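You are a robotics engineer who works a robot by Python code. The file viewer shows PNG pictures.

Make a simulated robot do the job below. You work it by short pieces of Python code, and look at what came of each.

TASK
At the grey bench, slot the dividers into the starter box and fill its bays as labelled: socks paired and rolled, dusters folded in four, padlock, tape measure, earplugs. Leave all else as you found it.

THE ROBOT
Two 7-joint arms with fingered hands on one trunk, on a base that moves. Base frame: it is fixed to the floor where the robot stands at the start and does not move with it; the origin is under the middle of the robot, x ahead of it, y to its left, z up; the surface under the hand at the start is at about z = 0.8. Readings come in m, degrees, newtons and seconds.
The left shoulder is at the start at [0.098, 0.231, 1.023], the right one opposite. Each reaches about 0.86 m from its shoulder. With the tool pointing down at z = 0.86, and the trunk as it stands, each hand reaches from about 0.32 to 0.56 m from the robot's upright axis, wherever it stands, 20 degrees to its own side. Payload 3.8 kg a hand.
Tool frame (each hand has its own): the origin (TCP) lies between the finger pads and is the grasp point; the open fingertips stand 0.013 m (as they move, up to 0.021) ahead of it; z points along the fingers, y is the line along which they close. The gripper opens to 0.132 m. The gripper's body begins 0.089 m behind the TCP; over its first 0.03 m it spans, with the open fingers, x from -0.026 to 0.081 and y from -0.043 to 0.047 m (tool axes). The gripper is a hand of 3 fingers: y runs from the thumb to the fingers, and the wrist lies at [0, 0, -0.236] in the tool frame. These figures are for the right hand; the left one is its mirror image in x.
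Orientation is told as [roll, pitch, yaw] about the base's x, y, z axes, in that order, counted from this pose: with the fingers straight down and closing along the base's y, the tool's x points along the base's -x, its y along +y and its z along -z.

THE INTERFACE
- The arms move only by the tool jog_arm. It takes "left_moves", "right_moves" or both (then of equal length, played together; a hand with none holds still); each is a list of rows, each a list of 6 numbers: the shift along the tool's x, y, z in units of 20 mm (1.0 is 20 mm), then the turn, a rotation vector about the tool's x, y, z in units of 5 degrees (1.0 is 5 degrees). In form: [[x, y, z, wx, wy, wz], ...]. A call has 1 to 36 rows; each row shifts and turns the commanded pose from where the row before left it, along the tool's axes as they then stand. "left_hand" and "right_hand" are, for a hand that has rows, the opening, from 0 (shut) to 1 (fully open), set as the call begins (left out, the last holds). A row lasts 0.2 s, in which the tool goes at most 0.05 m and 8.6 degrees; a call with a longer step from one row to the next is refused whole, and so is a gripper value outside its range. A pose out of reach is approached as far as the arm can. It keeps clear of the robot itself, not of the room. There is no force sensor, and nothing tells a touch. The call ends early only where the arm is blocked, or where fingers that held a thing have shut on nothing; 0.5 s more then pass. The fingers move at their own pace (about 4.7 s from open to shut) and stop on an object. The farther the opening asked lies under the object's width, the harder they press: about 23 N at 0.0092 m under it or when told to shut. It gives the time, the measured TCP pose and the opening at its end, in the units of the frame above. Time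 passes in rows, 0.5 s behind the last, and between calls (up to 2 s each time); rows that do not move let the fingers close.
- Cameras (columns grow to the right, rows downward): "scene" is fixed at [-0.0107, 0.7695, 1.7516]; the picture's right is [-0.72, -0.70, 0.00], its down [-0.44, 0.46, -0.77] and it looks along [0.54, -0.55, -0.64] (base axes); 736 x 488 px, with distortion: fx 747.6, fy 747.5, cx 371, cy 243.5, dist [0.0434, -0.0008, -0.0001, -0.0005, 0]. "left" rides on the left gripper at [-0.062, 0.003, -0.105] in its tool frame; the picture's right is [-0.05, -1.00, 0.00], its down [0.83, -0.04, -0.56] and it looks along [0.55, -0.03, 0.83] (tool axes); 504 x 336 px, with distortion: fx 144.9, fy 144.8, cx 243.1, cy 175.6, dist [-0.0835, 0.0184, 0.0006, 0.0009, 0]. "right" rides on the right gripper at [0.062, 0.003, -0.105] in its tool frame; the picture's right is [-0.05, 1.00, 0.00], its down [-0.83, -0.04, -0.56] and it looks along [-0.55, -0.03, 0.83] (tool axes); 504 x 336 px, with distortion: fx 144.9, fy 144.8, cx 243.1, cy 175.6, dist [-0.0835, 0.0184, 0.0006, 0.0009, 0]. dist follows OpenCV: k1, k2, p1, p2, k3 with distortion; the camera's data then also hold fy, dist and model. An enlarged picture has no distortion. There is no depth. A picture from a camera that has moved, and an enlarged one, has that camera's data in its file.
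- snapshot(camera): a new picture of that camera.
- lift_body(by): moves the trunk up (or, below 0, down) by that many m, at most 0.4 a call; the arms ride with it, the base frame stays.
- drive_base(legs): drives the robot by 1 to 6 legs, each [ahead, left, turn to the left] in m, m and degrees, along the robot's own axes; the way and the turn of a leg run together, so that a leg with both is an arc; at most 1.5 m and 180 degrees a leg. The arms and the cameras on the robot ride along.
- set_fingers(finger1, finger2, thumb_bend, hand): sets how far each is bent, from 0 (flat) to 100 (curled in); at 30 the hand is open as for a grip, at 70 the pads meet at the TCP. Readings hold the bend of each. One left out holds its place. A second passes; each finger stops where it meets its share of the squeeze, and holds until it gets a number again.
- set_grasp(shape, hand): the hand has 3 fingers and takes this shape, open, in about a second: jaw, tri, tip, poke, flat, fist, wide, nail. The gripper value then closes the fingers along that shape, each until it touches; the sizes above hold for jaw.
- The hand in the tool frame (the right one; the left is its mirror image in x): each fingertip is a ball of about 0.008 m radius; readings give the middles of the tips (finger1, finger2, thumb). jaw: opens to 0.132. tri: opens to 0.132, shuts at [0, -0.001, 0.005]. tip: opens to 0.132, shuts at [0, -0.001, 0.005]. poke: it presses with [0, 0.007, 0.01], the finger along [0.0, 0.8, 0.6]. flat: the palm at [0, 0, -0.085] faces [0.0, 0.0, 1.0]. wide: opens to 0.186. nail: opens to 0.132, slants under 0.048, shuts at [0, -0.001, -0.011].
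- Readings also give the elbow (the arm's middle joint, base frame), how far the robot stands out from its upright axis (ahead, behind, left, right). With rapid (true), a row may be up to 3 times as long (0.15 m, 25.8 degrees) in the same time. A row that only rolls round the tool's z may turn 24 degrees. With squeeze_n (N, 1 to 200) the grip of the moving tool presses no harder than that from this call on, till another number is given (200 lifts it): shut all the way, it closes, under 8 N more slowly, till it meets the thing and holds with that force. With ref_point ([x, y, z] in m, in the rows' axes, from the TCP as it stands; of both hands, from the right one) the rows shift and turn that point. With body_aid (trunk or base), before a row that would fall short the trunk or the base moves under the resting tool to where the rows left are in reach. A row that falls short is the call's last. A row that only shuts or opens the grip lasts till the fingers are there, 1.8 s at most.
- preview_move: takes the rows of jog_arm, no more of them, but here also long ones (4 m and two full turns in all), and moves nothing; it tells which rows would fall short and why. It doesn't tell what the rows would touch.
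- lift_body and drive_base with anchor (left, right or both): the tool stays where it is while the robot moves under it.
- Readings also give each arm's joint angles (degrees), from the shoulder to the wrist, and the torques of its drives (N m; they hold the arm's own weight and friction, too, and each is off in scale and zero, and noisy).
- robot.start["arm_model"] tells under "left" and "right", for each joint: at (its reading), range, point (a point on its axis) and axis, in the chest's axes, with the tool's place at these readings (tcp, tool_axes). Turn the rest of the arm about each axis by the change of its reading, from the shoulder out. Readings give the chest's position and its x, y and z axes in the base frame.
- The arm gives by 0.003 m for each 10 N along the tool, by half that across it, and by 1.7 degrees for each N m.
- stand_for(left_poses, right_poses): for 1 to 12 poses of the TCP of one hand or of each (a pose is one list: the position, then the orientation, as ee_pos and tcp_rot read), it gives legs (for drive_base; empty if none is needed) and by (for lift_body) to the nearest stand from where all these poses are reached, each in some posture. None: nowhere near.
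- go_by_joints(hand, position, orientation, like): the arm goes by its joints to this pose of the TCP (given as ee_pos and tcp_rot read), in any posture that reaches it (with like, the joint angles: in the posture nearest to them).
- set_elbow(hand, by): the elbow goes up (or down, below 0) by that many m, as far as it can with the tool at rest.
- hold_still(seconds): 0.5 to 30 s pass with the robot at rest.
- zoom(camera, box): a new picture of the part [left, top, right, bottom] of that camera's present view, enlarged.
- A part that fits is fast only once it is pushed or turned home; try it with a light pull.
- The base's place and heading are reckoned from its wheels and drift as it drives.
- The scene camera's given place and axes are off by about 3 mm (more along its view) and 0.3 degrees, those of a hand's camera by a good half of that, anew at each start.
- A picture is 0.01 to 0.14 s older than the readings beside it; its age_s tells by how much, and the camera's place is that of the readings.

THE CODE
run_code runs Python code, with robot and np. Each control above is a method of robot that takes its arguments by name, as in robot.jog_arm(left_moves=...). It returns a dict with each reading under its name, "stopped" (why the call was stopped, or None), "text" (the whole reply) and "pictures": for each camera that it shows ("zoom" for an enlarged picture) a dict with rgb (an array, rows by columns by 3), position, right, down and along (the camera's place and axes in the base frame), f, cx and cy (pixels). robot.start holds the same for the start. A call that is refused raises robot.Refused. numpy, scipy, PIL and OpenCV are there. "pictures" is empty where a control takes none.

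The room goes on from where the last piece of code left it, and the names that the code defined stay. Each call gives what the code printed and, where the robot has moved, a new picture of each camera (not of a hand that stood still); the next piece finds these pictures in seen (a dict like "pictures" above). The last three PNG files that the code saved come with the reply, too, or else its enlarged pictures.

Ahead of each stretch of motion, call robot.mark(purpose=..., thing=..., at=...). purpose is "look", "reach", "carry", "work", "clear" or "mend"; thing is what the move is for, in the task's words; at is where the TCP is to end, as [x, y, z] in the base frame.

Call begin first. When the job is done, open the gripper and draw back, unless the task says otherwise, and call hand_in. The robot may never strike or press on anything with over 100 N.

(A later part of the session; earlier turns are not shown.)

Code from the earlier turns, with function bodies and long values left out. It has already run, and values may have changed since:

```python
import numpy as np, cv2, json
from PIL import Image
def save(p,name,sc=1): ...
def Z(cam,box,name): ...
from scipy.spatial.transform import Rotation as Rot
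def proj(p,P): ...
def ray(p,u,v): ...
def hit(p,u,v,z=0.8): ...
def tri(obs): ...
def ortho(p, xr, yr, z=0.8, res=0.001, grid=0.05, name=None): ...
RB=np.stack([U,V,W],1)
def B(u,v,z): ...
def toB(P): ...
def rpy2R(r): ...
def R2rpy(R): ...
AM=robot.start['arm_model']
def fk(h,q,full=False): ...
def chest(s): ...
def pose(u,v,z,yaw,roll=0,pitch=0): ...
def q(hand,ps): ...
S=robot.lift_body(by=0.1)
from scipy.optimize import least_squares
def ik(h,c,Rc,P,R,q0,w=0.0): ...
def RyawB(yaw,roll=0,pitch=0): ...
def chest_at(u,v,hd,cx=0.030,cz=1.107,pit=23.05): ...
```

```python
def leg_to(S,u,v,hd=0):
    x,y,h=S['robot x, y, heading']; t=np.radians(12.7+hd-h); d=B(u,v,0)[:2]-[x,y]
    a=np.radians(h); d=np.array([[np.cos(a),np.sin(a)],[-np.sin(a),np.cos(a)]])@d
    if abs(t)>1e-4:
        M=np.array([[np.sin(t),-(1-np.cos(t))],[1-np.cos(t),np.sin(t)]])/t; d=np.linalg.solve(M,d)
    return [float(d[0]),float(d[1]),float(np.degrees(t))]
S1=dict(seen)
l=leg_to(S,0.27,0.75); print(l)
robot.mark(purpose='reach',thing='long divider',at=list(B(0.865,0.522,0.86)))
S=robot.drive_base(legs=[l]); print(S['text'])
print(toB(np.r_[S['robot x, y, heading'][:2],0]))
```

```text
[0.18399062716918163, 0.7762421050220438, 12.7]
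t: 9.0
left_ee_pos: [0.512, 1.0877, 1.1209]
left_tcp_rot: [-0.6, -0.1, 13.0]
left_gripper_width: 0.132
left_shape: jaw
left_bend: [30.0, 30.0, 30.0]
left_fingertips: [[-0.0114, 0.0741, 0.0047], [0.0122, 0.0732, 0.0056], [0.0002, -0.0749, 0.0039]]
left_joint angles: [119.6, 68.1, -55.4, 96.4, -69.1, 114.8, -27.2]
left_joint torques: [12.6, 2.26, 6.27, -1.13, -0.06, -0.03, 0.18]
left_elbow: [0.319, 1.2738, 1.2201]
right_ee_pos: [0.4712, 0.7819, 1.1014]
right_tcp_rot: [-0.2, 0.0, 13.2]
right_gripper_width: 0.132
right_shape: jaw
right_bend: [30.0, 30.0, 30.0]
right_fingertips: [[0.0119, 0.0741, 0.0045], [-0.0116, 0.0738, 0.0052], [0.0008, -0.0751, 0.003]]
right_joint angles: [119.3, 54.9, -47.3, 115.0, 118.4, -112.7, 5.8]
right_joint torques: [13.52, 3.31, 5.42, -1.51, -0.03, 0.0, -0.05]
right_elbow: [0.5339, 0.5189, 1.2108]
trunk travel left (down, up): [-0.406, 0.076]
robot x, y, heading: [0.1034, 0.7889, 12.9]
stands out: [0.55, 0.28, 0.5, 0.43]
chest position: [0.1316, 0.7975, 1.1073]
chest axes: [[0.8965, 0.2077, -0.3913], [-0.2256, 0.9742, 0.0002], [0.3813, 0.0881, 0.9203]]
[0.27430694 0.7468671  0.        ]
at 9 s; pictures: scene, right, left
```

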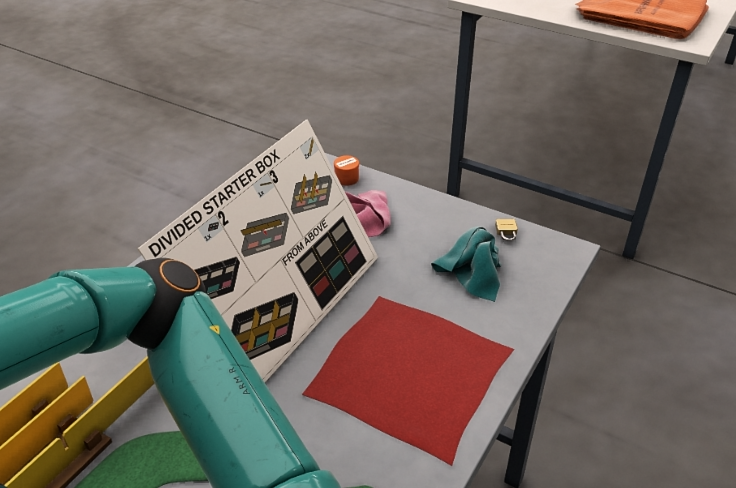

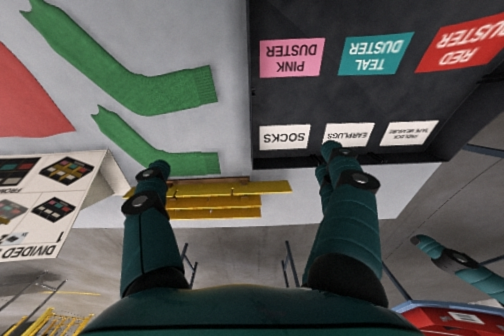

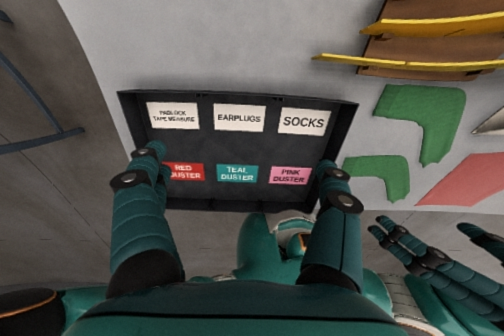

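```python
S2=dict(seen)
L1=Z('left',[105,70,245,165],'a.png')
L2=Z('left',[235,70,375,165],'b.png')
L3=Z('left',[150,140,350,230],'c.png')
```

```text
at 9 s; pictures: a.png, b.png, c.png
```

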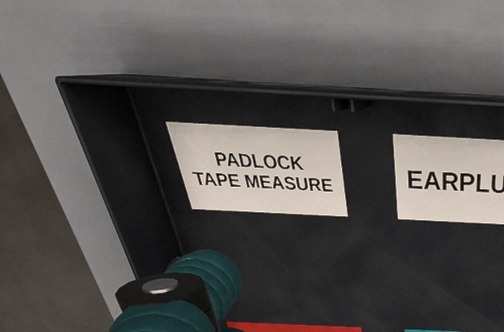

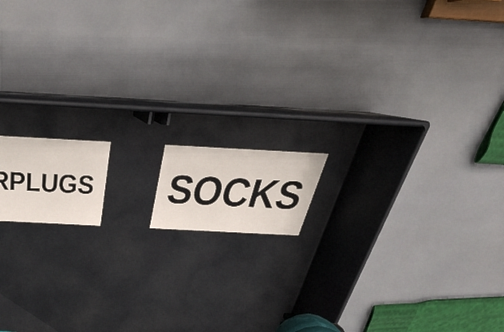

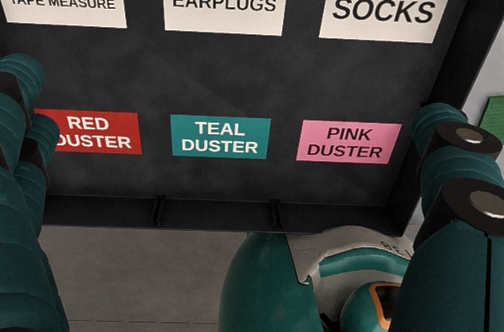

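```python
R1=Z('right',[200,60,330,200],'a.png')
R2=Z('right',[340,70,504,190],'b.png')
R3=Z('right',[150,150,310,240],'c.png')
```

```text
at 9 s; pictures: a.png, b.png, c.png
```

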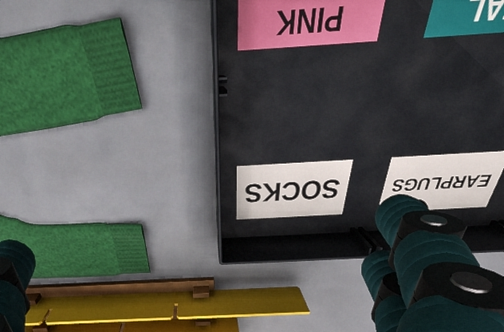

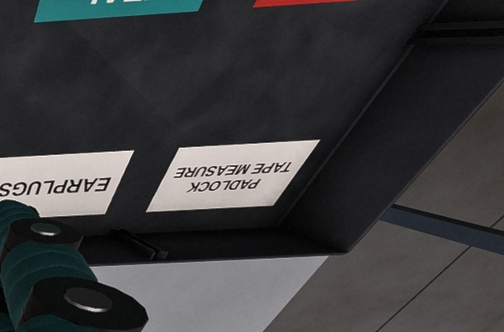

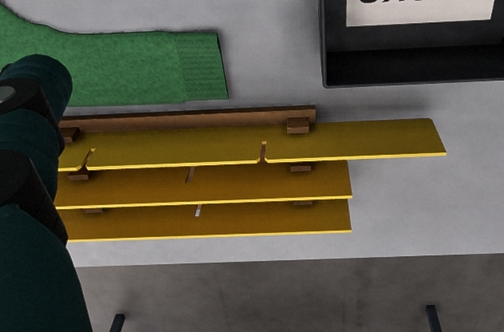

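```python
def ZC(cam,cu,cv,name=None,w=None,gamma=1.0,sc=2):
    W_,H_=(736,488) if cam=='scene' else (504,336)
    w=w or W_/6; h=w*H_/W_
    l=int(np.clip(cu-w/2,0,W_-w)); t=int(np.clip(cv-h/2,0,H_-h))
    p=robot.zoom(camera=cam,box=[l,t,int(l+w),int(t+h)])['pictures']['zoom']
    if name: show(p,name,gamma,sc)
    return p
def show(p,name,gamma=1.0,sc=2,marks=None):
    im=(255*(np.asarray(p['rgb'])/255.)**gamma).astype(np.uint8)
    im=cv2.resize(im,None,fx=sc,fy=sc,interpolation=cv2.INTER_CUBIC)
    if marks is not None:
        for P in marks:
            u,v=proj(p,P)
            if np.isfinite(u) and abs(u)<5000 and abs(v)<5000: cv2.drawMarker(im,(int(round((u+.5)*sc-.5)),int(round((v+.5)*sc-.5))),(0,255,255),cv2.MARKER_CROSS,9,1)
    Image.fromarray(im).save(name)
def ZP(cam,P,name=None,**k):
    p=robot.snapshot(camera=cam)['pictures'][cam]; u,v=proj(p,P); return ZC(cam,u,v,name,**k)
def px(u,v,sc=2): return (u+.5)/sc-.5,(v+.5)/sc-.5
Ra=ZC('right',258,92,'a.png',gamma=0.5)
Rb=ZC('right',462,83,'b.png',gamma=0.5)
Rc_=ZC('right',275,165,'c.png',gamma=0.5)
```

```text
at 9 s; pictures: a.png, b.png, c.png
```

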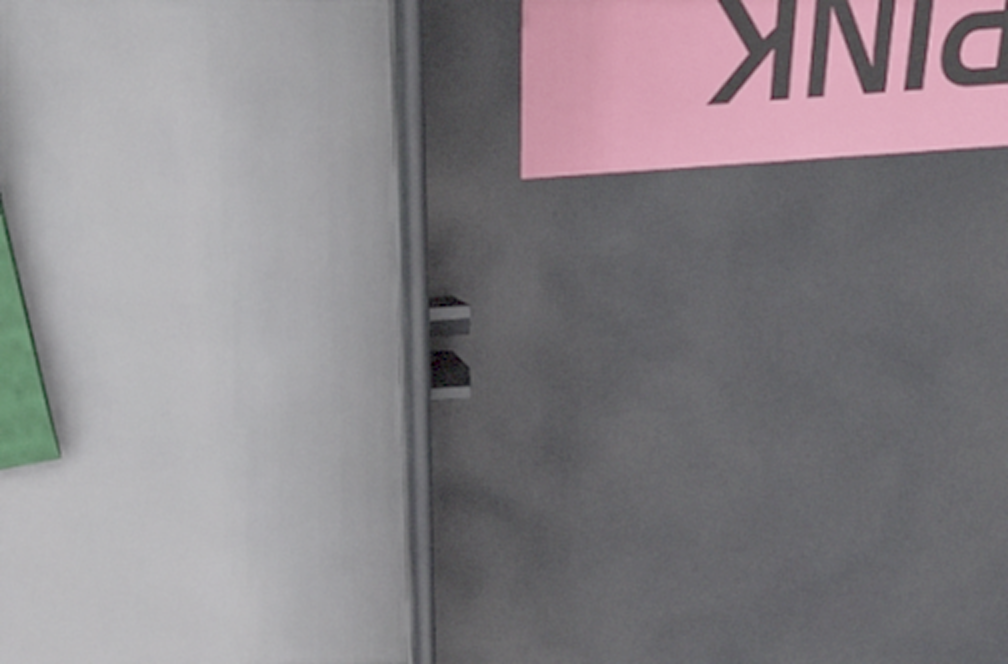

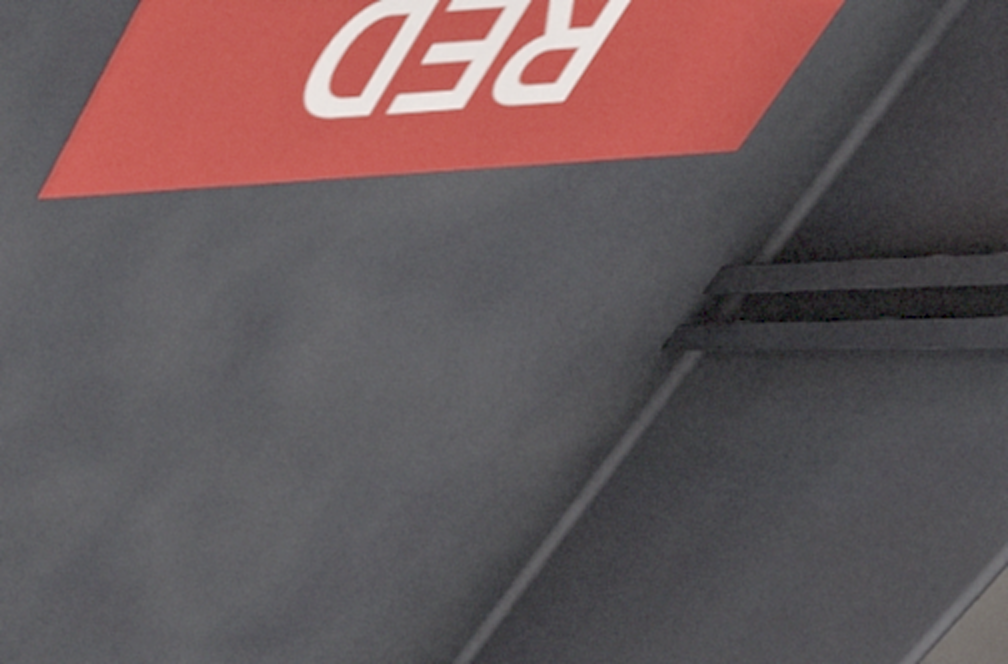

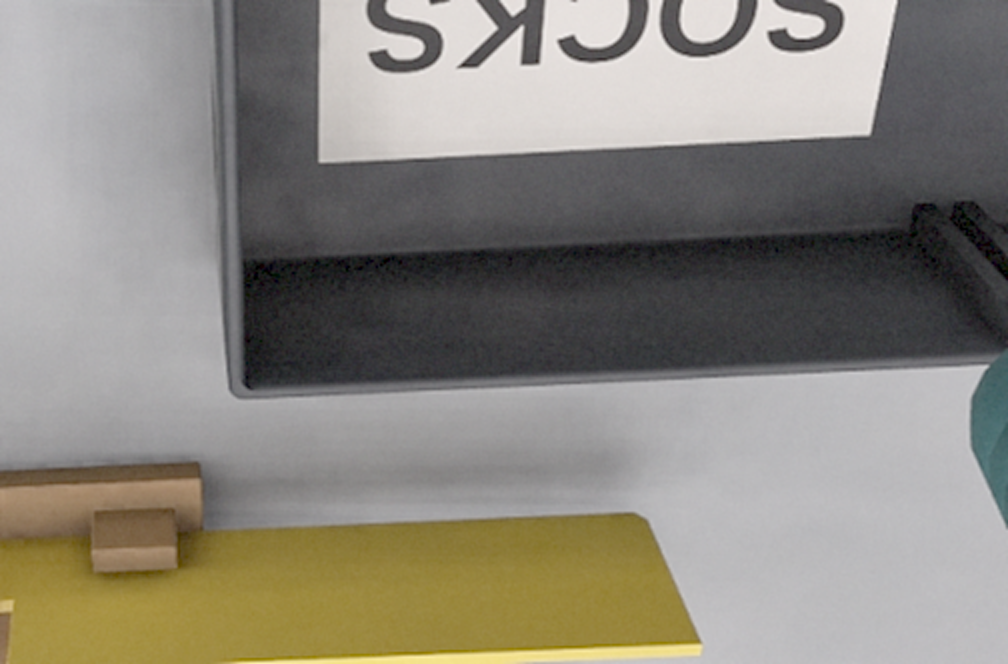

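```python
La=ZC('left',340,125,'a.png',gamma=0.5)
Lb=ZC('left',150,110,'b.png',gamma=0.5)
Lc=ZC('left',240,200,'c.png',gamma=0.5)
```

```text
at 9 s; pictures: a.png, b.png, c.png
```

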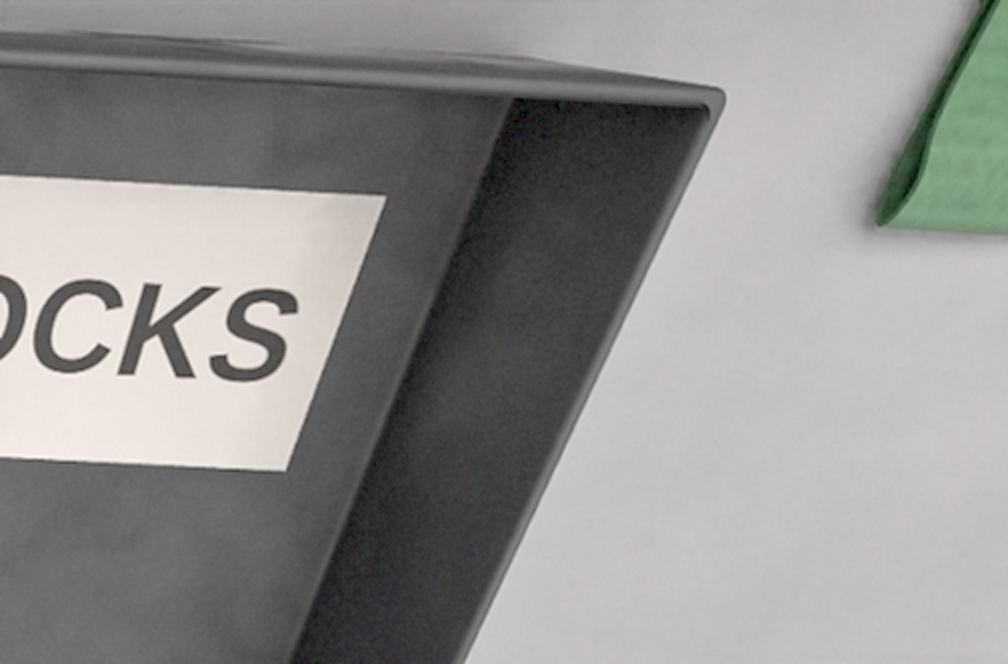

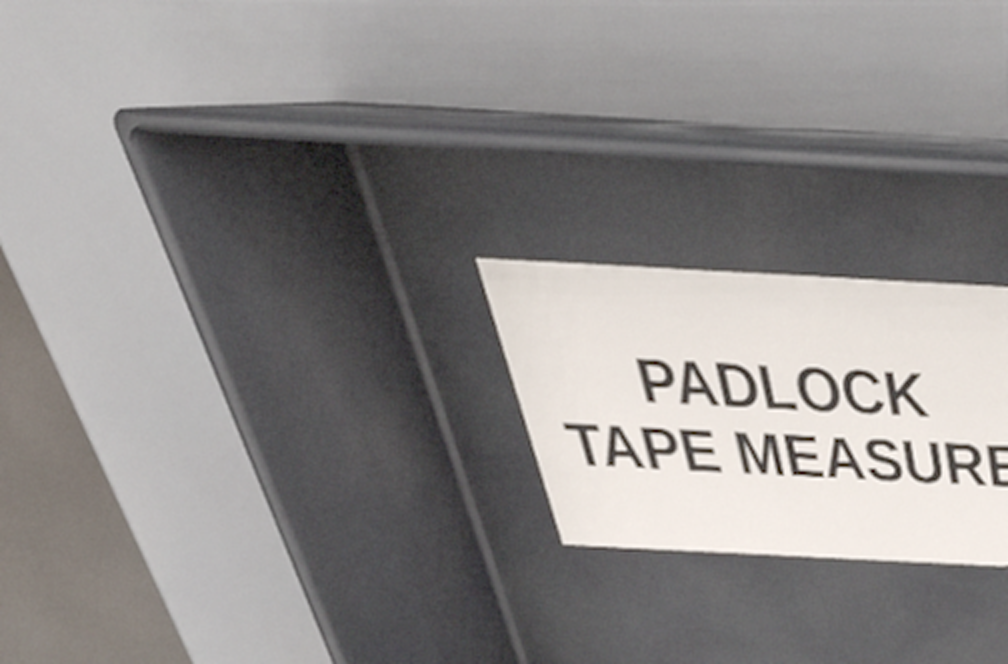

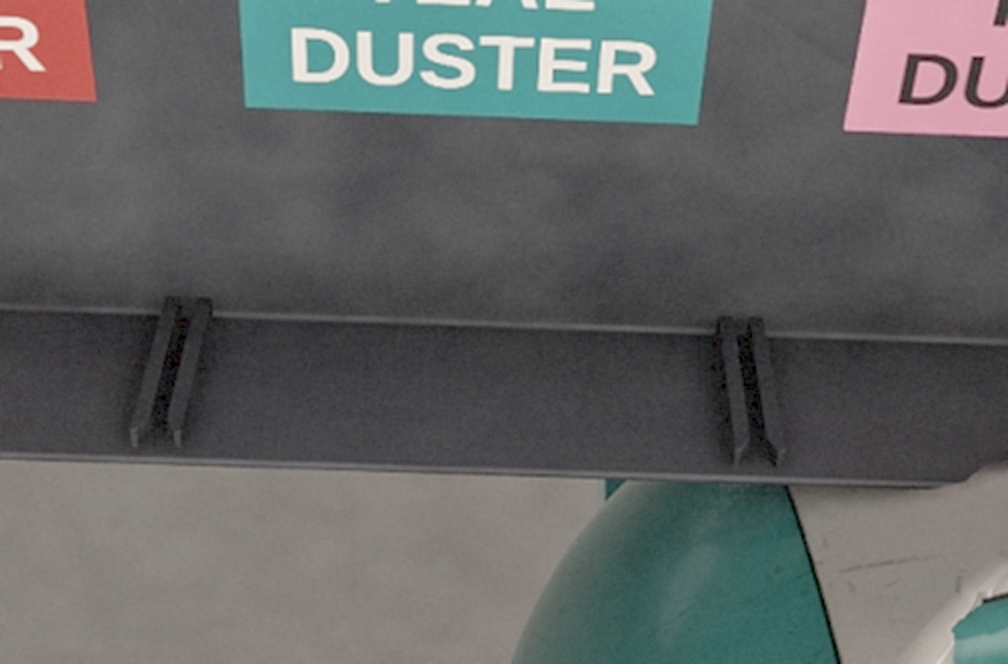

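```python
np.set_printoptions(precision=4,suppress=True,linewidth=160)
def T(obs,lab=''):
    X,e=tri(obs); print(lab,toB(X),e); return X
T([(Rc_,*px(241,391)),(La,*px(714,99))],'BR top mid')
T([(R2,347,253),(Lb,*px(125,119))],'BL top mid')
T([(Rc_,*px(318,163)),(La,*px(386,196))],'socks label BR')
T([(R2,274,205),(Lb,*px(476,258))],'padlock label BL')
T([(R2,320,140),(Lb,*px(562,544))],'padlock label FL')
T([(Ra,*px(521,179)),(L3,404,124)],'pink BR')
def H(p,uv,z,sc=2): return toB(hit(p,*px(*uv,sc),z))
for z in(0.86,0.865,0.87):
    print(z,'BR',H(Rc_,(241,391),z),H(La,(714,99),z),'BL',H(R2,(347,253),z,1),H(Lb,(125,119),z))
print('right slot',[H(Ra,uv,0.862) for uv in [(430,314),(469,313),(430,394),(469,392)]])
print('left slot foot',[H(Rb,uv,0.803) for uv in [(725,268),(706,293),(680,326),(662,351)]])
print('front slots foot',[H(Lc,uv,0.803) for uv in [(165,297),(181,297),(197,298),(212,298),(719,318),(733,318),(749,318),(763,318)]])
print('back slot foot',[H(Rc_,uv,0.803) for uv in [(914,206),(935,205),(953,203),(974,202)]])
print('long div',[H(Rc_,(700,648),z) for z in(0.87,)], H(R3,(263,161),0.87,1),H(R3,(80,168),0.87,1),H(R3,(352,197),0.87,1),H(R3,(352,231),0.87,1))
```

```text
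BR top mid [0.7777 0.6791 0.8694] [array([-2.8,  4.1]), array([-6.8,  3.8])]
BL top mid [0.772  1.2376 0.8679] [array([-7.3,  1.9]), array([-6. ,  9.1])]
socks label BR [0.748  0.7023 0.8072] [array([-2.8,  3.8]), array([-5. ,  3.4])]
padlock label BL [0.7426 1.213  0.8055] [array([-5.7,  2.1]), array([-4.6,  7.1])]
padlock label FL [0.6729 1.2131 0.8042] [array([-5.9,  2.2]), array([-3.7,  5.4])]
pink BR [0.5634 0.6994 0.8093] [array([-4.6,  7.1]), array([-1.8,  1.5])]
0.86 BR [0.7812 0.6809 0.86  ] [0.7787 0.6698 0.86  ] BL [0.7747 1.257  0.86  ] [0.7748 1.2399 0.86  ]
0.865 BR [0.7781 0.6807 0.865 ] [0.779  0.6736 0.865 ] BL [0.7717 1.2484 0.865 ] [0.7751 1.236  0.865 ]
0.87 BR [0.775  0.6804 0.87  ] [0.7793 0.6775 0.87  ] BL [0.7688 1.2398 0.87  ] [0.7755 1.2321 0.87  ]
right slot [array([0.5823, 0.6794, 0.862 ]), array([0.5825, 0.6868, 0.862 ]), array([0.5956, 0.6793, 0.862 ]), array([0.5956, 0.6869, 0.862 ])]
left slot foot [array([0.5749, 1.2327, 0.803 ]), array([0.5793, 1.2327, 0.803 ]), array([0.5852, 1.2325, 0.803 ]), array([0.5898, 1.2326, 0.803 ])]
front slots foot [array([0.4111, 1.0536, 0.803 ]), array([0.4113, 1.0483, 0.803 ]), array([0.4111, 1.043 , 0.803 ]), array([0.4114, 1.038 , 0.803 ]), array([0.4107, 0.867 , 0.803 ]), array([0.4109, 0.8622, 0.803 ]), array([0.4112, 0.8568, 0.803 ]), array([0.4114, 0.8521, 0.803 ])]
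back slot foot [array([0.7666, 0.8609, 0.803 ]), array([0.7666, 0.8664, 0.803 ]), array([0.7662, 0.871 , 0.803 ]), array([0.7661, 0.8764, 0.803 ])]
long div [array([0.8587, 0.7997, 0.87  ])] [0.8614 0.6163 0.87  ] [0.863  0.4277 0.87  ] [0.9163 0.7078 0.87  ] [0.9711 0.7093 0.87  ]
at 9 s; pictures: none, as the robot has not moved
```

```python
from scipy.spatial.transform import Slerp
from scipy.ndimage import uniform_filter1d
def cur(h): return np.array(S[h+'_ee_pos']),rpy2R(S[h+'_tcp_rot'])
def PB(u,v,z,yaw=0,roll=0,pitch=0,sp=None): return (B(u,v,z),RyawB(yaw,roll,pitch),sp)
def where(h):
    P,R=cur(h); return np.r_[toB(P),R2rpy(RB.T@R)]
def seg_times(start,wps,v,w):
    ts=[];P,R=start[:2]
    for wp in wps:
        sp=wp[2] if len(wp)>2 and wp[2] else v
        ts.append(max(np.linalg.norm(wp[0]-P)/sp,np.degrees(Rot.from_matrix(R.T@wp[1]).magnitude())/w,0.02)); P,R=wp[:2]
    return np.array(ts)
def sample(start,wps,ts,n,tb):
    Tt=n*0.2-tb; tk=np.r_[0,np.cumsum(ts)]; tk=tk*Tt/tk[-1]
    Ps=np.array([start[0]]+[w[0] for w in wps]); Rs=Rot.from_matrix([start[1]]+[w[1] for w in wps])
    t=np.arange(-100,n*20+101)*0.01-tb/2; tc=np.clip(t,0,tk[-1])
    P=np.stack([np.interp(tc,tk,Ps[:,i]) for i in range(3)],1); Q=Slerp(tk,Rs)(tc).as_quat()
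    for i in range(1,len(Q)):
        if Q[i]@Q[i-1]<0: Q[i]=-Q[i]
    k=int(round(tb/0.01))//2*2+1
    P=uniform_filter1d(P,k,axis=0,mode='nearest'); Q=uniform_filter1d(Q,k,axis=0,mode='nearest')
    idx=100+20*np.arange(1,n+1)
    out=[(P[i],Rot.from_quat(Q[i]).as_matrix()) for i in idx]; out[-1]=(wps[-1][0],wps[-1][1])
    return out
def to_rows(start,poses):
    P,R=start[:2];rows=[]
    for p,r in poses:
        rows.append([float(x) for x in np.r_[R.T@(p-P)/0.02,np.degrees(Rot.from_matrix(R.T@r).as_rotvec())/5]]); P,R=p,r
    return rows
CMD={}
def startof(h):
    P,R=cur(h)
    if h in CMD: return CMD[h]
    return P,R
def plan(left=None,right=None,v=0.2,w=40,tb=0.4,sync=False,nmin=1):
    W_={h:x for h,x in(('left',left),('right',right)) if x}
    ts={h:seg_times(startof(h),W_[h],v,w) for h in W_}
    if sync:
        m=np.maximum(ts['left'],ts['right']); ts={h:m for h in ts}
    n=max(nmin,max(int(np.ceil((t.sum()+tb)/0.2-1e-6)) for t in ts.values()))
    return {h:sample(startof(h),W_[h],ts[h],n,tb) for h in W_}
def preview(left=None,right=None,**k):
    pl=plan(left,right,**k); kw={}
    for h in pl:
        ps=pl[h]
        if len(ps)>36: ps=ps[len(ps)%2-1::2] if len(ps)%2==0 else ps[::2]
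        kw[h+'_moves']=to_rows(startof(h),[p for p in (ps or pl[h][1::2])])
    r=robot.preview_move(**kw); print(len(ps),r['text'])
def play(pl,lh=None,rh=None,quiet=False,**extra):
    global S
    n=len(next(iter(pl.values()))); i=0
    while i<n:
        j=min(n,i+36); kw=dict(extra)
        for h in pl: kw[h+'_moves']=to_rows(startof(h),pl[h][i:j])
        if lh is not None: kw['left_hand']=lh
        if rh is not None: kw['right_hand']=rh
        S=robot.jog_arm(**kw)
        for h in pl:
            P,R=cur(h); tp,tr=pl[h][j-1]
            e=toB(P-tp); ea=np.degrees(Rot.from_matrix(R@tr.T).as_rotvec())@RB
            if S['stopped'] or np.linalg.norm(e)>0.012: CMD.pop(h,None)
            else: CMD[h]=(tp,tr)
            if not quiet or S['stopped']: print(h,np.round(where(h),4),'err mm',np.round(e*1000,1),'deg',np.round(ea,1),'grip',S[h+'_gripper_width'],'t',S['t'])
        if S['stopped']: print('STOPPED',S['stopped']); return False
        i=j
    return True
def go(left=None,right=None,lh=None,rh=None,v=0.2,w=40,tb=0.4,sync=False,nmin=1,quiet=False,**extra):
    return play(plan(left,right,v,w,tb,sync,nmin),lh,rh,quiet,**extra)
def grip(lh=None,rh=None,n=1,**extra):
    global S
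    kw=dict(extra)
    if lh is not None: kw.update(left_moves=[[0]*6]*n,left_hand=lh)
    if rh is not None: kw.update(right_moves=[[0]*6]*n,right_hand=rh)
    S=robot.jog_arm(**kw)
    for h in('left','right'):
        if h+'_moves' in kw: print(h,np.round(where(h),4),'grip',S[h+'_gripper_width'],S[h+'_bend'],S['stopped'])
def mark(purpose,thing,u,v,z): robot.mark(purpose=purpose,thing=thing,at=[float(x) for x in B(u,v,z)])
print(where('left'),where('right'))
preview(left=[PB(0.53,1.25,1.0,0)],right=[PB(0.861,0.522,0.92,-89.4)])
preview(right=[PB(0.861,0.522,0.92,-89.4),PB(0.861,0.522,0.855,-89.4),PB(0.861,0.522,0.95,-89.4),PB(0.588,0.958,0.95,-89.4),PB(0.588,0.958,0.85,-89.4)])
```

```text
[ 0.7386  0.9485  1.1209 -0.6    -0.1     0.3   ] [ 0.6316  0.6592  1.1014 -0.2     0.      0.5   ]
14 every row is in reach
left fingertips at the last pose, as now bent (base frame): [[0.237, 1.411, 0.995], [0.214, 1.405, 0.995], [0.259, 1.263, 0.996]]
right fingertips at the last pose, as now bent (base frame): [[0.794, 0.727, 0.916], [0.8, 0.704, 0.916], [0.652, 0.681, 0.916]]
33 every row is in reach
right fingertips at the last pose, as now bent (base frame): [[0.433, 1.093, 0.845], [0.438, 1.069, 0.845], [0.29, 1.047, 0.846]]
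at 9 s; pictures: scene
```

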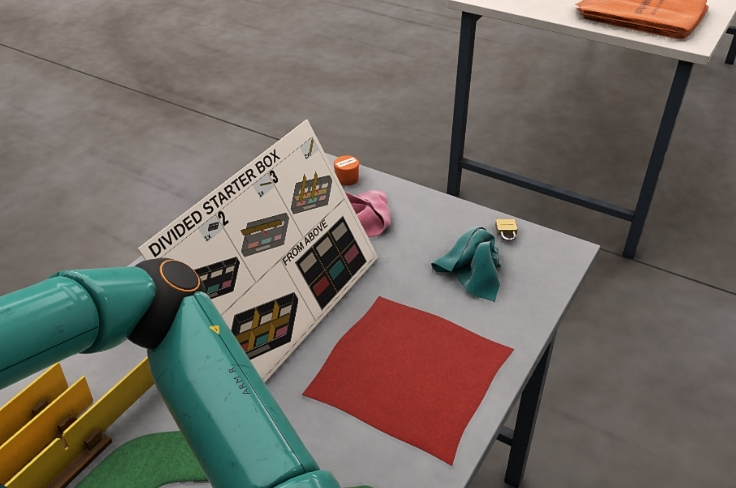

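```python
mark('reach','long divider',0.861,0.522,0.90)
go(left=[PB(0.53,1.25,1.0,0)],right=[PB(0.85,0.53,0.97,-80),PB(0.861,0.522,0.90,-89.4)],rh=0.28)
print(S['right_fingertips'],S['right_joint angles'],S['left_joint angles'],S['chest position'])
```

```text
left [ 0.5298  1.25    0.9997 -0.2     0.      0.3   ] err mm [-0.2  0.  -0.3] deg [-0.2 -0.   0.3] grip 0.132 t 12.4
right [  0.8604   0.5216   0.9      0.       0.     -89.5   ] err mm [-0.6 -0.4  0. ] deg [ 0.   0.  -0.1] grip 0.0367 t 12.4
[[0.0114, 0.0259, 0.0051], [-0.0118, 0.0263, 0.0052], [-0.0002, -0.0271, 0.0042]] [105.7, 62.0, -75.8, 81.1, 95.8, -88.0, 42.4] [108.0, 139.8, -79.4, 124.0, -68.2, 92.2, -80.7] [0.1314, 0.7979, 1.1075]
at 12 s; pictures: scene, right, left
```

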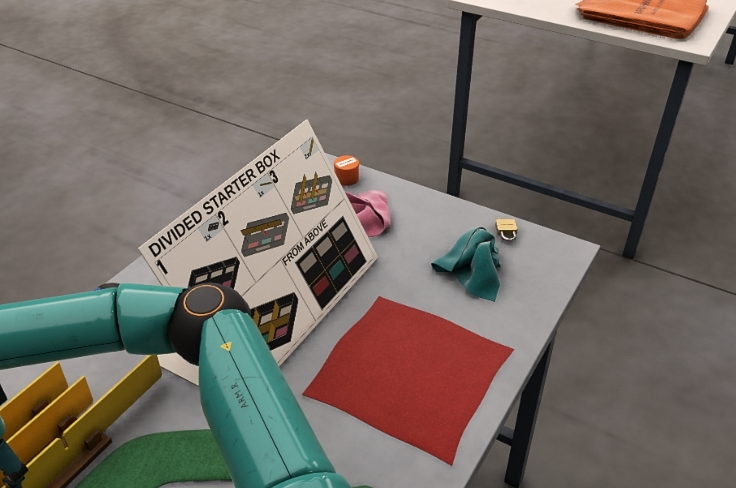

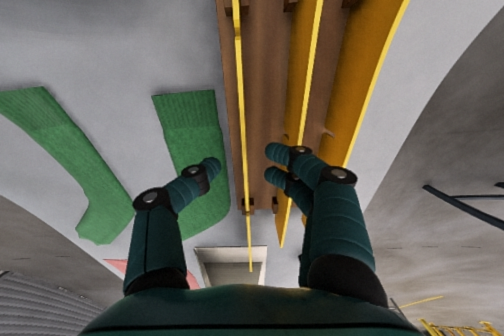

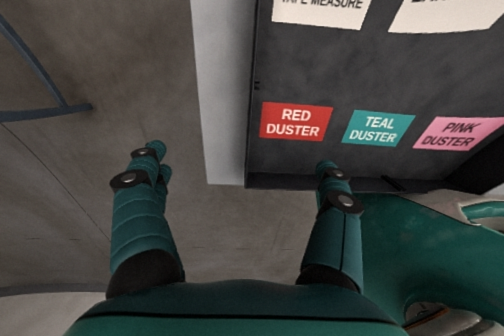

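```python
S3=dict(seen)
Ra=ZC('right',238,35,'a.png')
Rb=ZC('right',248,205,'b.png')
Rc_=ZC('right',251,255,'c.png')
print(toB(Ra['position']))
```

```text
[0.862  0.584  1.0045]
at 12 s; pictures: a.png, b.png, c.png
```

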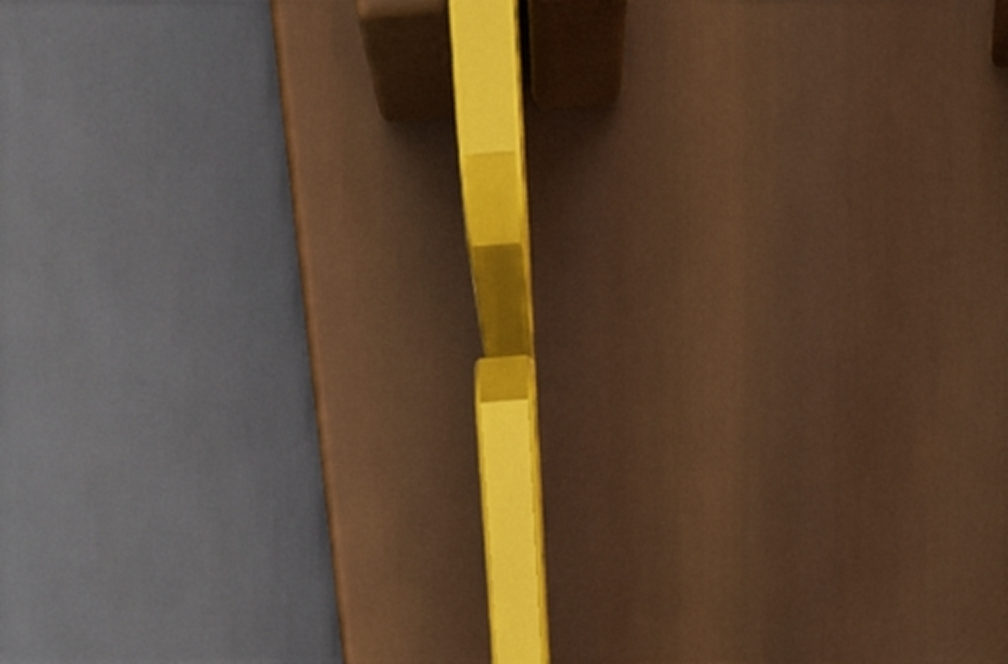

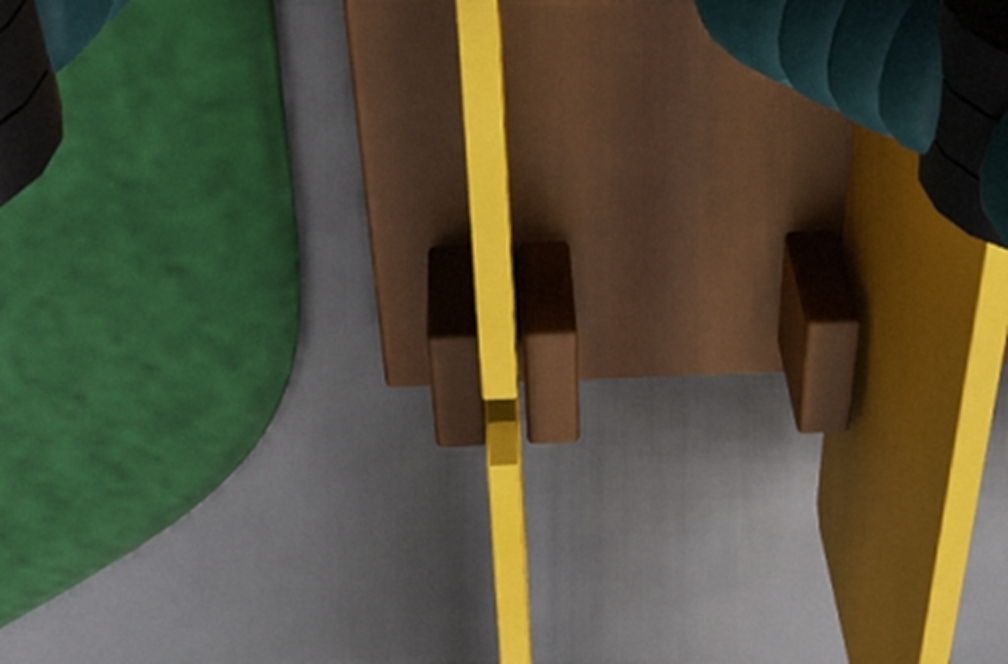

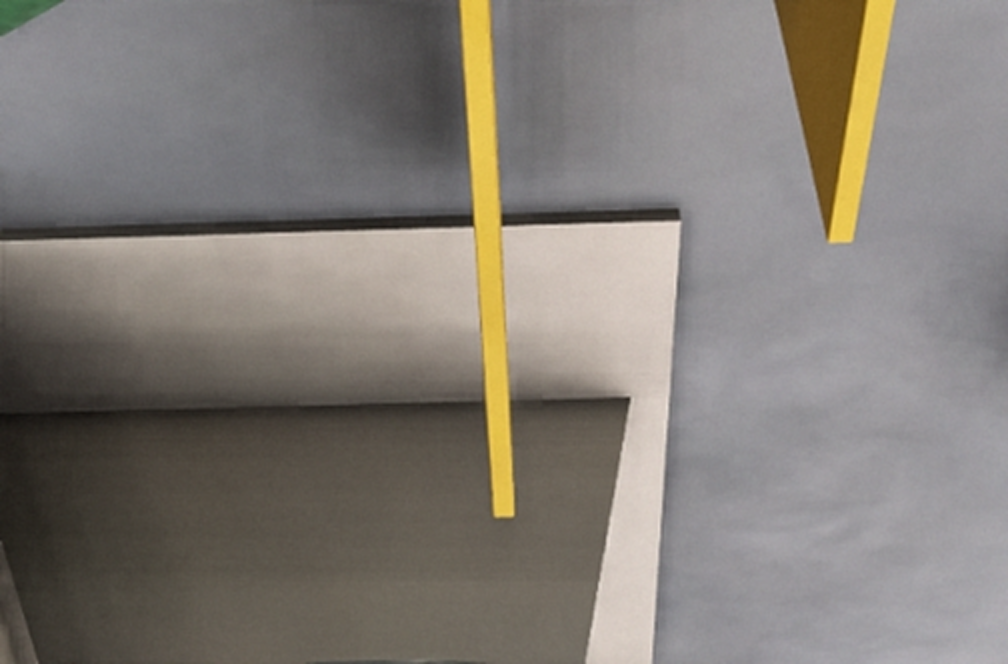

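```python
for z in(0.868,0.87,0.872):
    print(z,[H(Ra,uv,z) for uv in[(490,153),(505,400)]],[H(Rb,uv,z) for uv in[(498,400),(505,464)]],H(Rc_,(504,517),z),H(Rc_,(841,242),z))
print('thick',H(Ra,(476,400),0.87)-H(Ra,(535,398),0.87))
```

```text
0.868 [array([0.859 , 0.6234, 0.868 ]), array([0.8592, 0.6119, 0.868 ])] [array([0.8617, 0.4348, 0.868 ]), array([0.8623, 0.4237, 0.868 ])] [0.8648 0.2439 0.868 ] [0.9191 0.3377 0.868 ]
0.87 [array([0.8591, 0.6228, 0.87  ]), array([0.8593, 0.6115, 0.87  ])] [array([0.8617, 0.4369, 0.87  ]), array([0.8623, 0.426 , 0.87  ])] [0.8648 0.2488 0.87  ] [0.9183 0.3413 0.87  ]
0.872 [array([0.8591, 0.6222, 0.872 ]), array([0.8593, 0.611 , 0.872 ])] [array([0.8617, 0.4391, 0.872 ]), array([0.8623, 0.4284, 0.872 ])] [0.8648 0.2538 0.872 ] [0.9174 0.3449 0.872 ]
thick [-0.004   0.0001  0.    ]
at 12 s; pictures: none, as the robot has not moved
```

```python
mark('reach','long divider',0.8606,0.5243,0.855)
go(right=[PB(0.8606,0.5243,0.855,-89.15)],v=0.1,rh=0.2)
grip(rh=0.0)
print(S['right_fingertips'])
```

```text
right [  0.8605   0.5251   0.8552   0.       0.1    -89.4   ] err mm [-0.1  0.8  0.2] deg [ 0.1  0.  -0.2] grip 0.0265 t 13.7
right [  0.8605   0.5243   0.8553   0.       0.1    -89.4   ] grip 0.0 [70.0, 70.0, 70.0] None
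[[0.012, 0.0077, 0.0047], [-0.0125, 0.0079, 0.0056], [0.0006, -0.0066, 0.0041]]
at 15 s; pictures: scene, right
```

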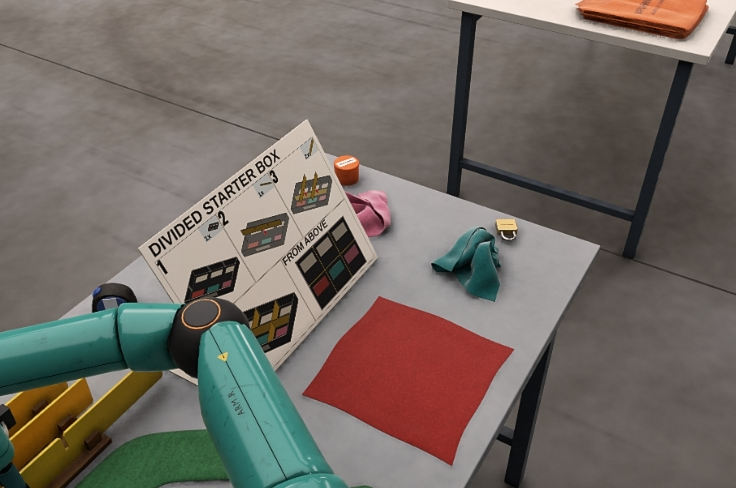

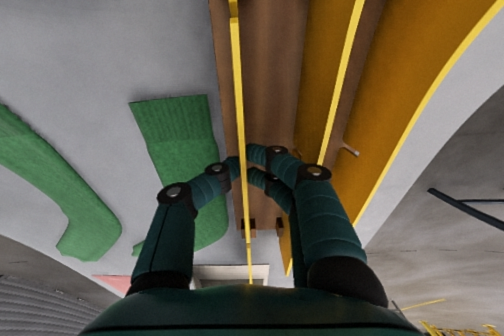

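```python
mark('carry','long divider',0.587,0.958,0.93)
go(right=[PB(0.8606,0.5243,0.90,-89.15,sp=0.08),PB(0.85,0.535,0.955,-89.15,sp=0.12),PB(0.60,0.94,0.96,-89.15),PB(0.587,0.958,0.93,-89.15,sp=0.1)],tb=0.5)
```

```text
right [  0.5873   0.9586   0.9295   0.       0.     -89.4   ] err mm [ 0.3  0.6 -0.5] deg [ 0.   0.  -0.2] grip 0.0003 t 20.0
at 20 s; pictures: scene, right
```

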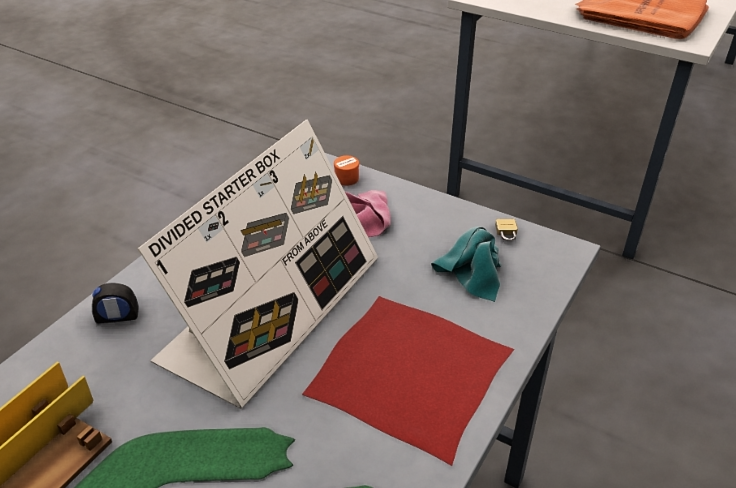

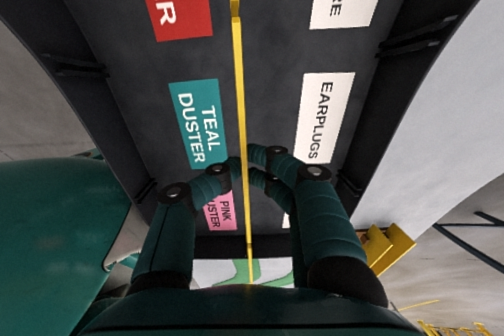

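```python
Ra=ZC('right',250,258,'a.png',gamma=0.5)
La=ZC('left',258,85,'b.png',gamma=0.5)
p=robot.snapshot(camera='left')['pictures']['left']; show(p,'c.png',0.7)
print(toB(La['position']))
```

```text
[0.5917 1.2542 1.1046]
at 20 s; pictures: a.png, b.png, c.png
```

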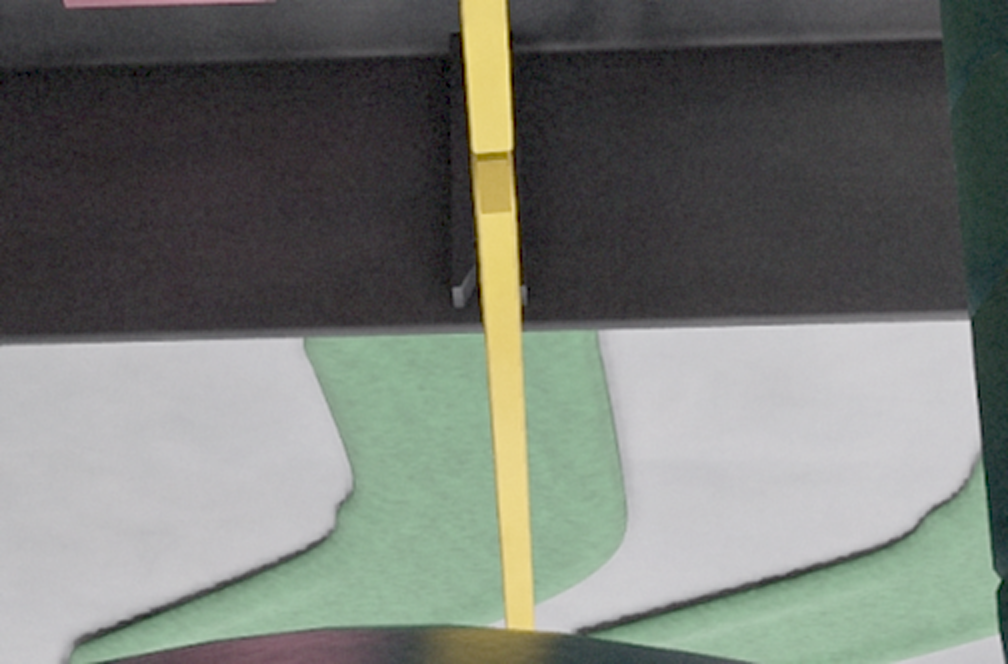

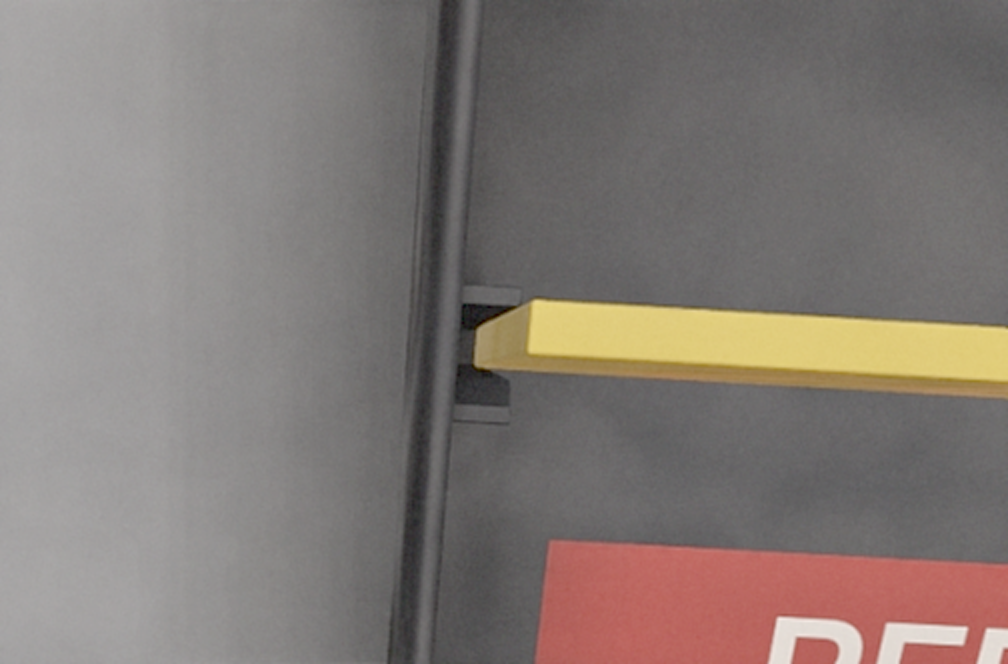

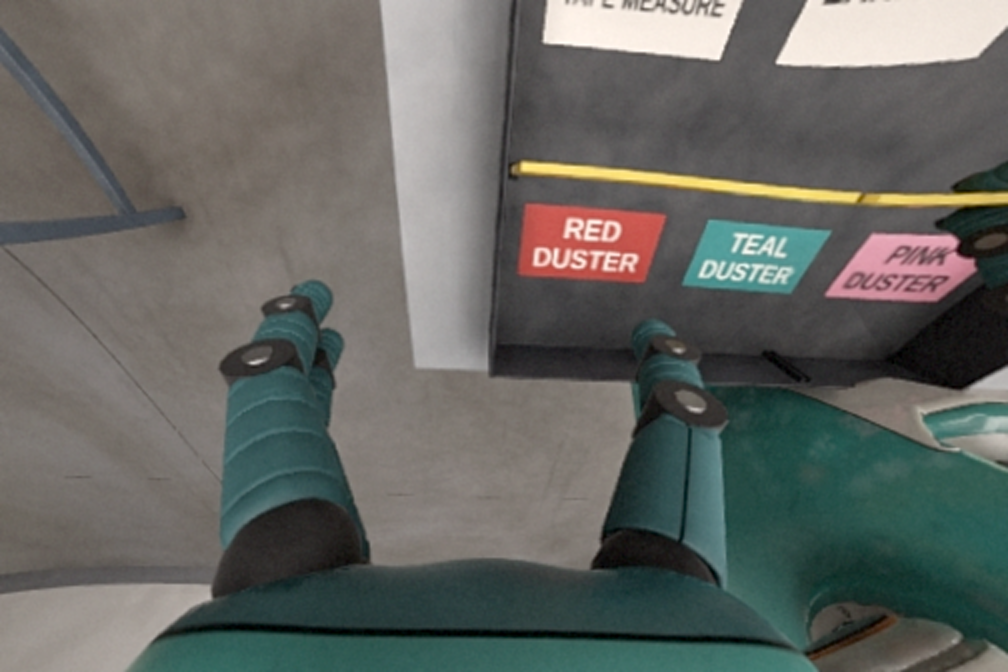

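```python
print('L div top end',H(La,(531,326),0.9445),' bottom end',H(La,(476,347),0.889),' further top',H(La,(1000,352),0.9445))
print('L ribs',H(La,(463,294),0.861),H(La,(520,296),0.861),H(La,(454,413),0.861),H(La,(510,415),0.861),'wall in',H(La,(458,355),0.866))
print('R div',H(Ra,(485,5),0.9445),H(Ra,(497,212),0.9445),H(Ra,(519,625),0.9445))
print('R ribs',H(Ra,(458,288),0.861),H(Ra,(523,287),0.861),H(Ra,(459,305),0.861),'rim',H(Ra,(470,324),0.866),H(Ra,(470,333),0.866))
```

```text
L div top end [0.5919 1.2368 0.9445]  bottom end [0.5895 1.2371 0.889 ]  further top [0.5923 1.1952 0.9445]
L ribs [0.595  1.2372 0.861 ] [0.5952 1.2296 0.861 ] [0.5815 1.237  0.861 ] [0.5817 1.2293 0.861 ] wall in [0.5883 1.2375 0.866 ]
R div [0.5891 0.8948 0.9445] [0.5896 0.8599 0.9445] [0.5909 0.7519 0.9445]
R ribs [0.5813 0.6807 0.861 ] [0.5952 0.6805 0.861 ] [0.5813 0.6736 0.861 ] rim [0.5836 0.6757 0.866 ] [0.5835 0.672  0.866 ]
at 20 s; pictures: none, as the robot has not moved
```

```python
mark('work','long divider',0.5844,0.9573,0.848)
go(right=[PB(0.5844,0.9573,0.918,-89.15,roll=2.4,sp=0.03),PB(0.5844,0.9573,0.892,-89.15,roll=2.4,sp=0.04)])
Ra=ZC('right',250,262,'a.png',gamma=0.5)
La=ZC('left',258,85,'b.png',gamma=0.5)
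```

```text
right [  0.5844   0.9582   0.8919   2.5      0.2    -89.2   ] err mm [ 0.   0.9 -0.1] deg [ 0.2 -0.1 -0.1] grip 0.0003 t 21.9
at 22 s; pictures: scene, right, a.png, b.png
```

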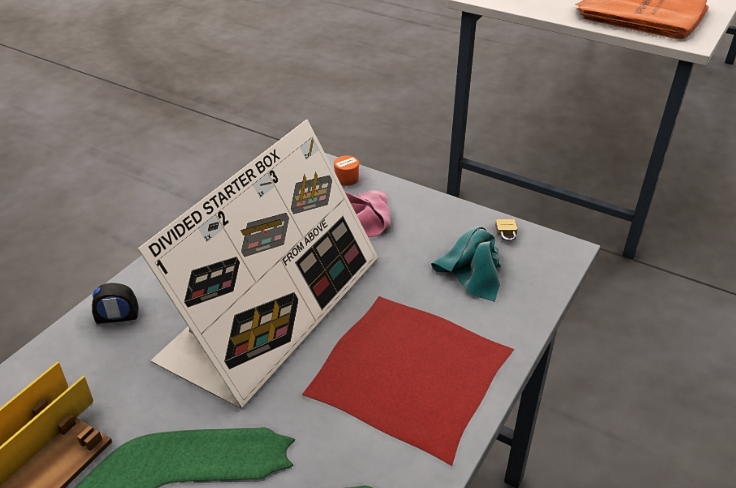

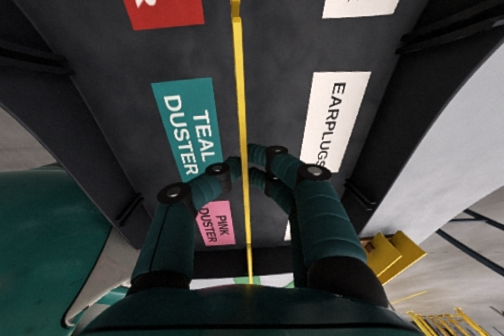

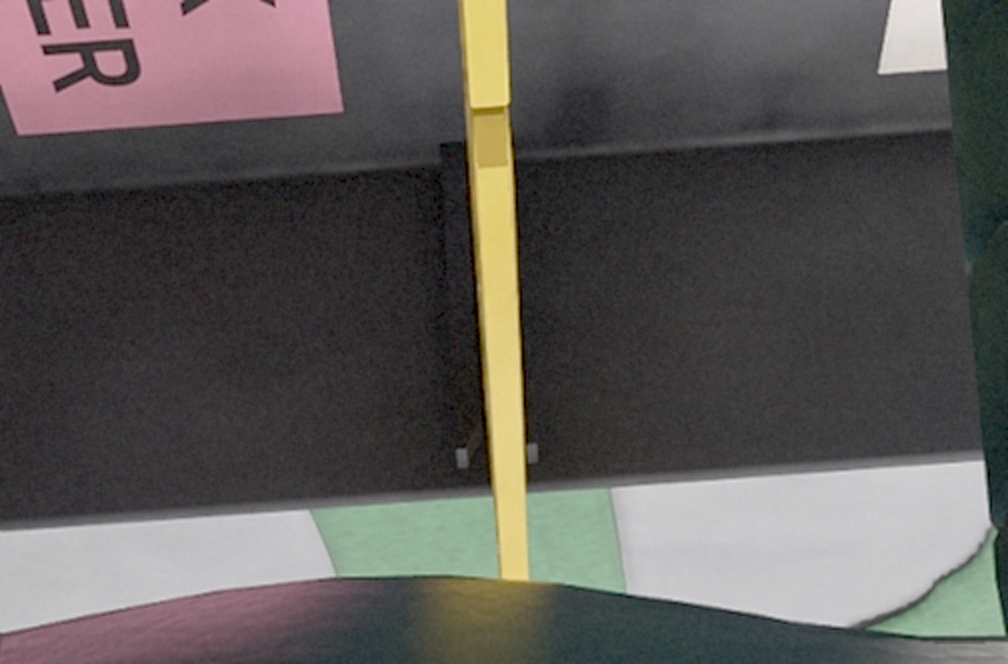

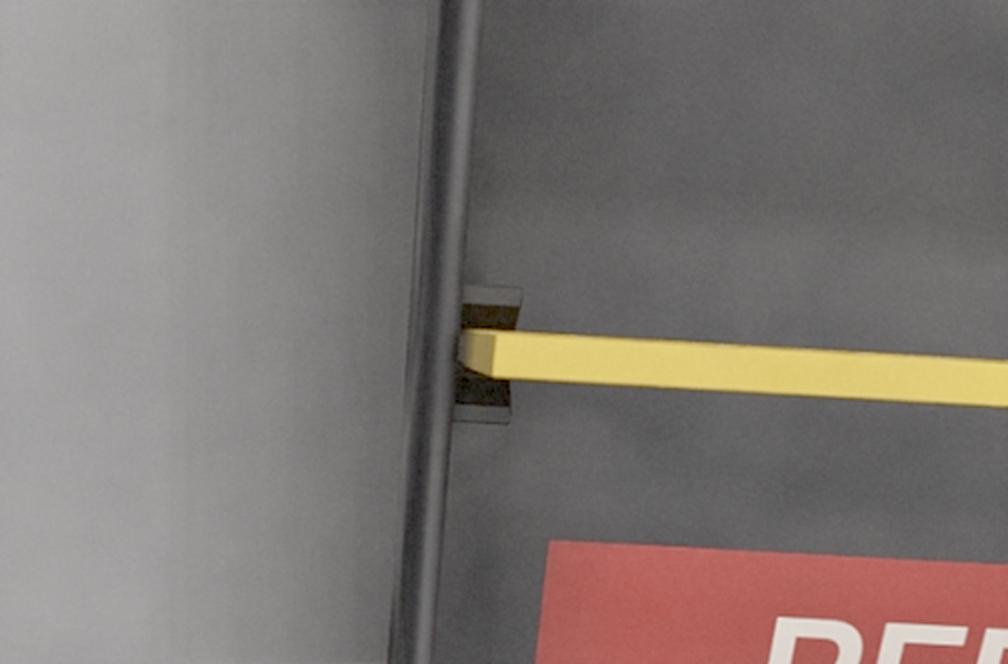

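```python
Rn0=ZC('right',238,30)
tq0=S['right_joint torques']
go(right=[PB(0.5844,0.9573,0.855,-89.15,roll=2.4,sp=0.05),PB(0.5844,0.9573,0.845,-89.15,roll=2.4,sp=0.02)])
print(tq0,S['right_joint torques'])
Ra=ZC('right',250,262,'a.png',gamma=0.5)
La=ZC('left',258,85,'b.png',gamma=0.5)
Rn1=ZC('right',238,30)
Image.fromarray(np.hstack([Rn0['rgb'],Rn1['rgb']]).astype(np.uint8)).save('c.png')
```

```text
right [  0.5842   0.9577   0.8493   2.5      0.3    -89.2   ] err mm [-0.2  0.4  4.3] deg [ 0.3 -0.1 -0.1] grip 0.0005 t 23.8
[14.88, 5.89, 6.92, -0.52, -0.14, -0.05, -0.07] [12.13, 4.76, 4.12, -0.59, -0.68, 0.38, -0.03]
at 24 s; pictures: scene, right, a.png, b.png, c.png
```

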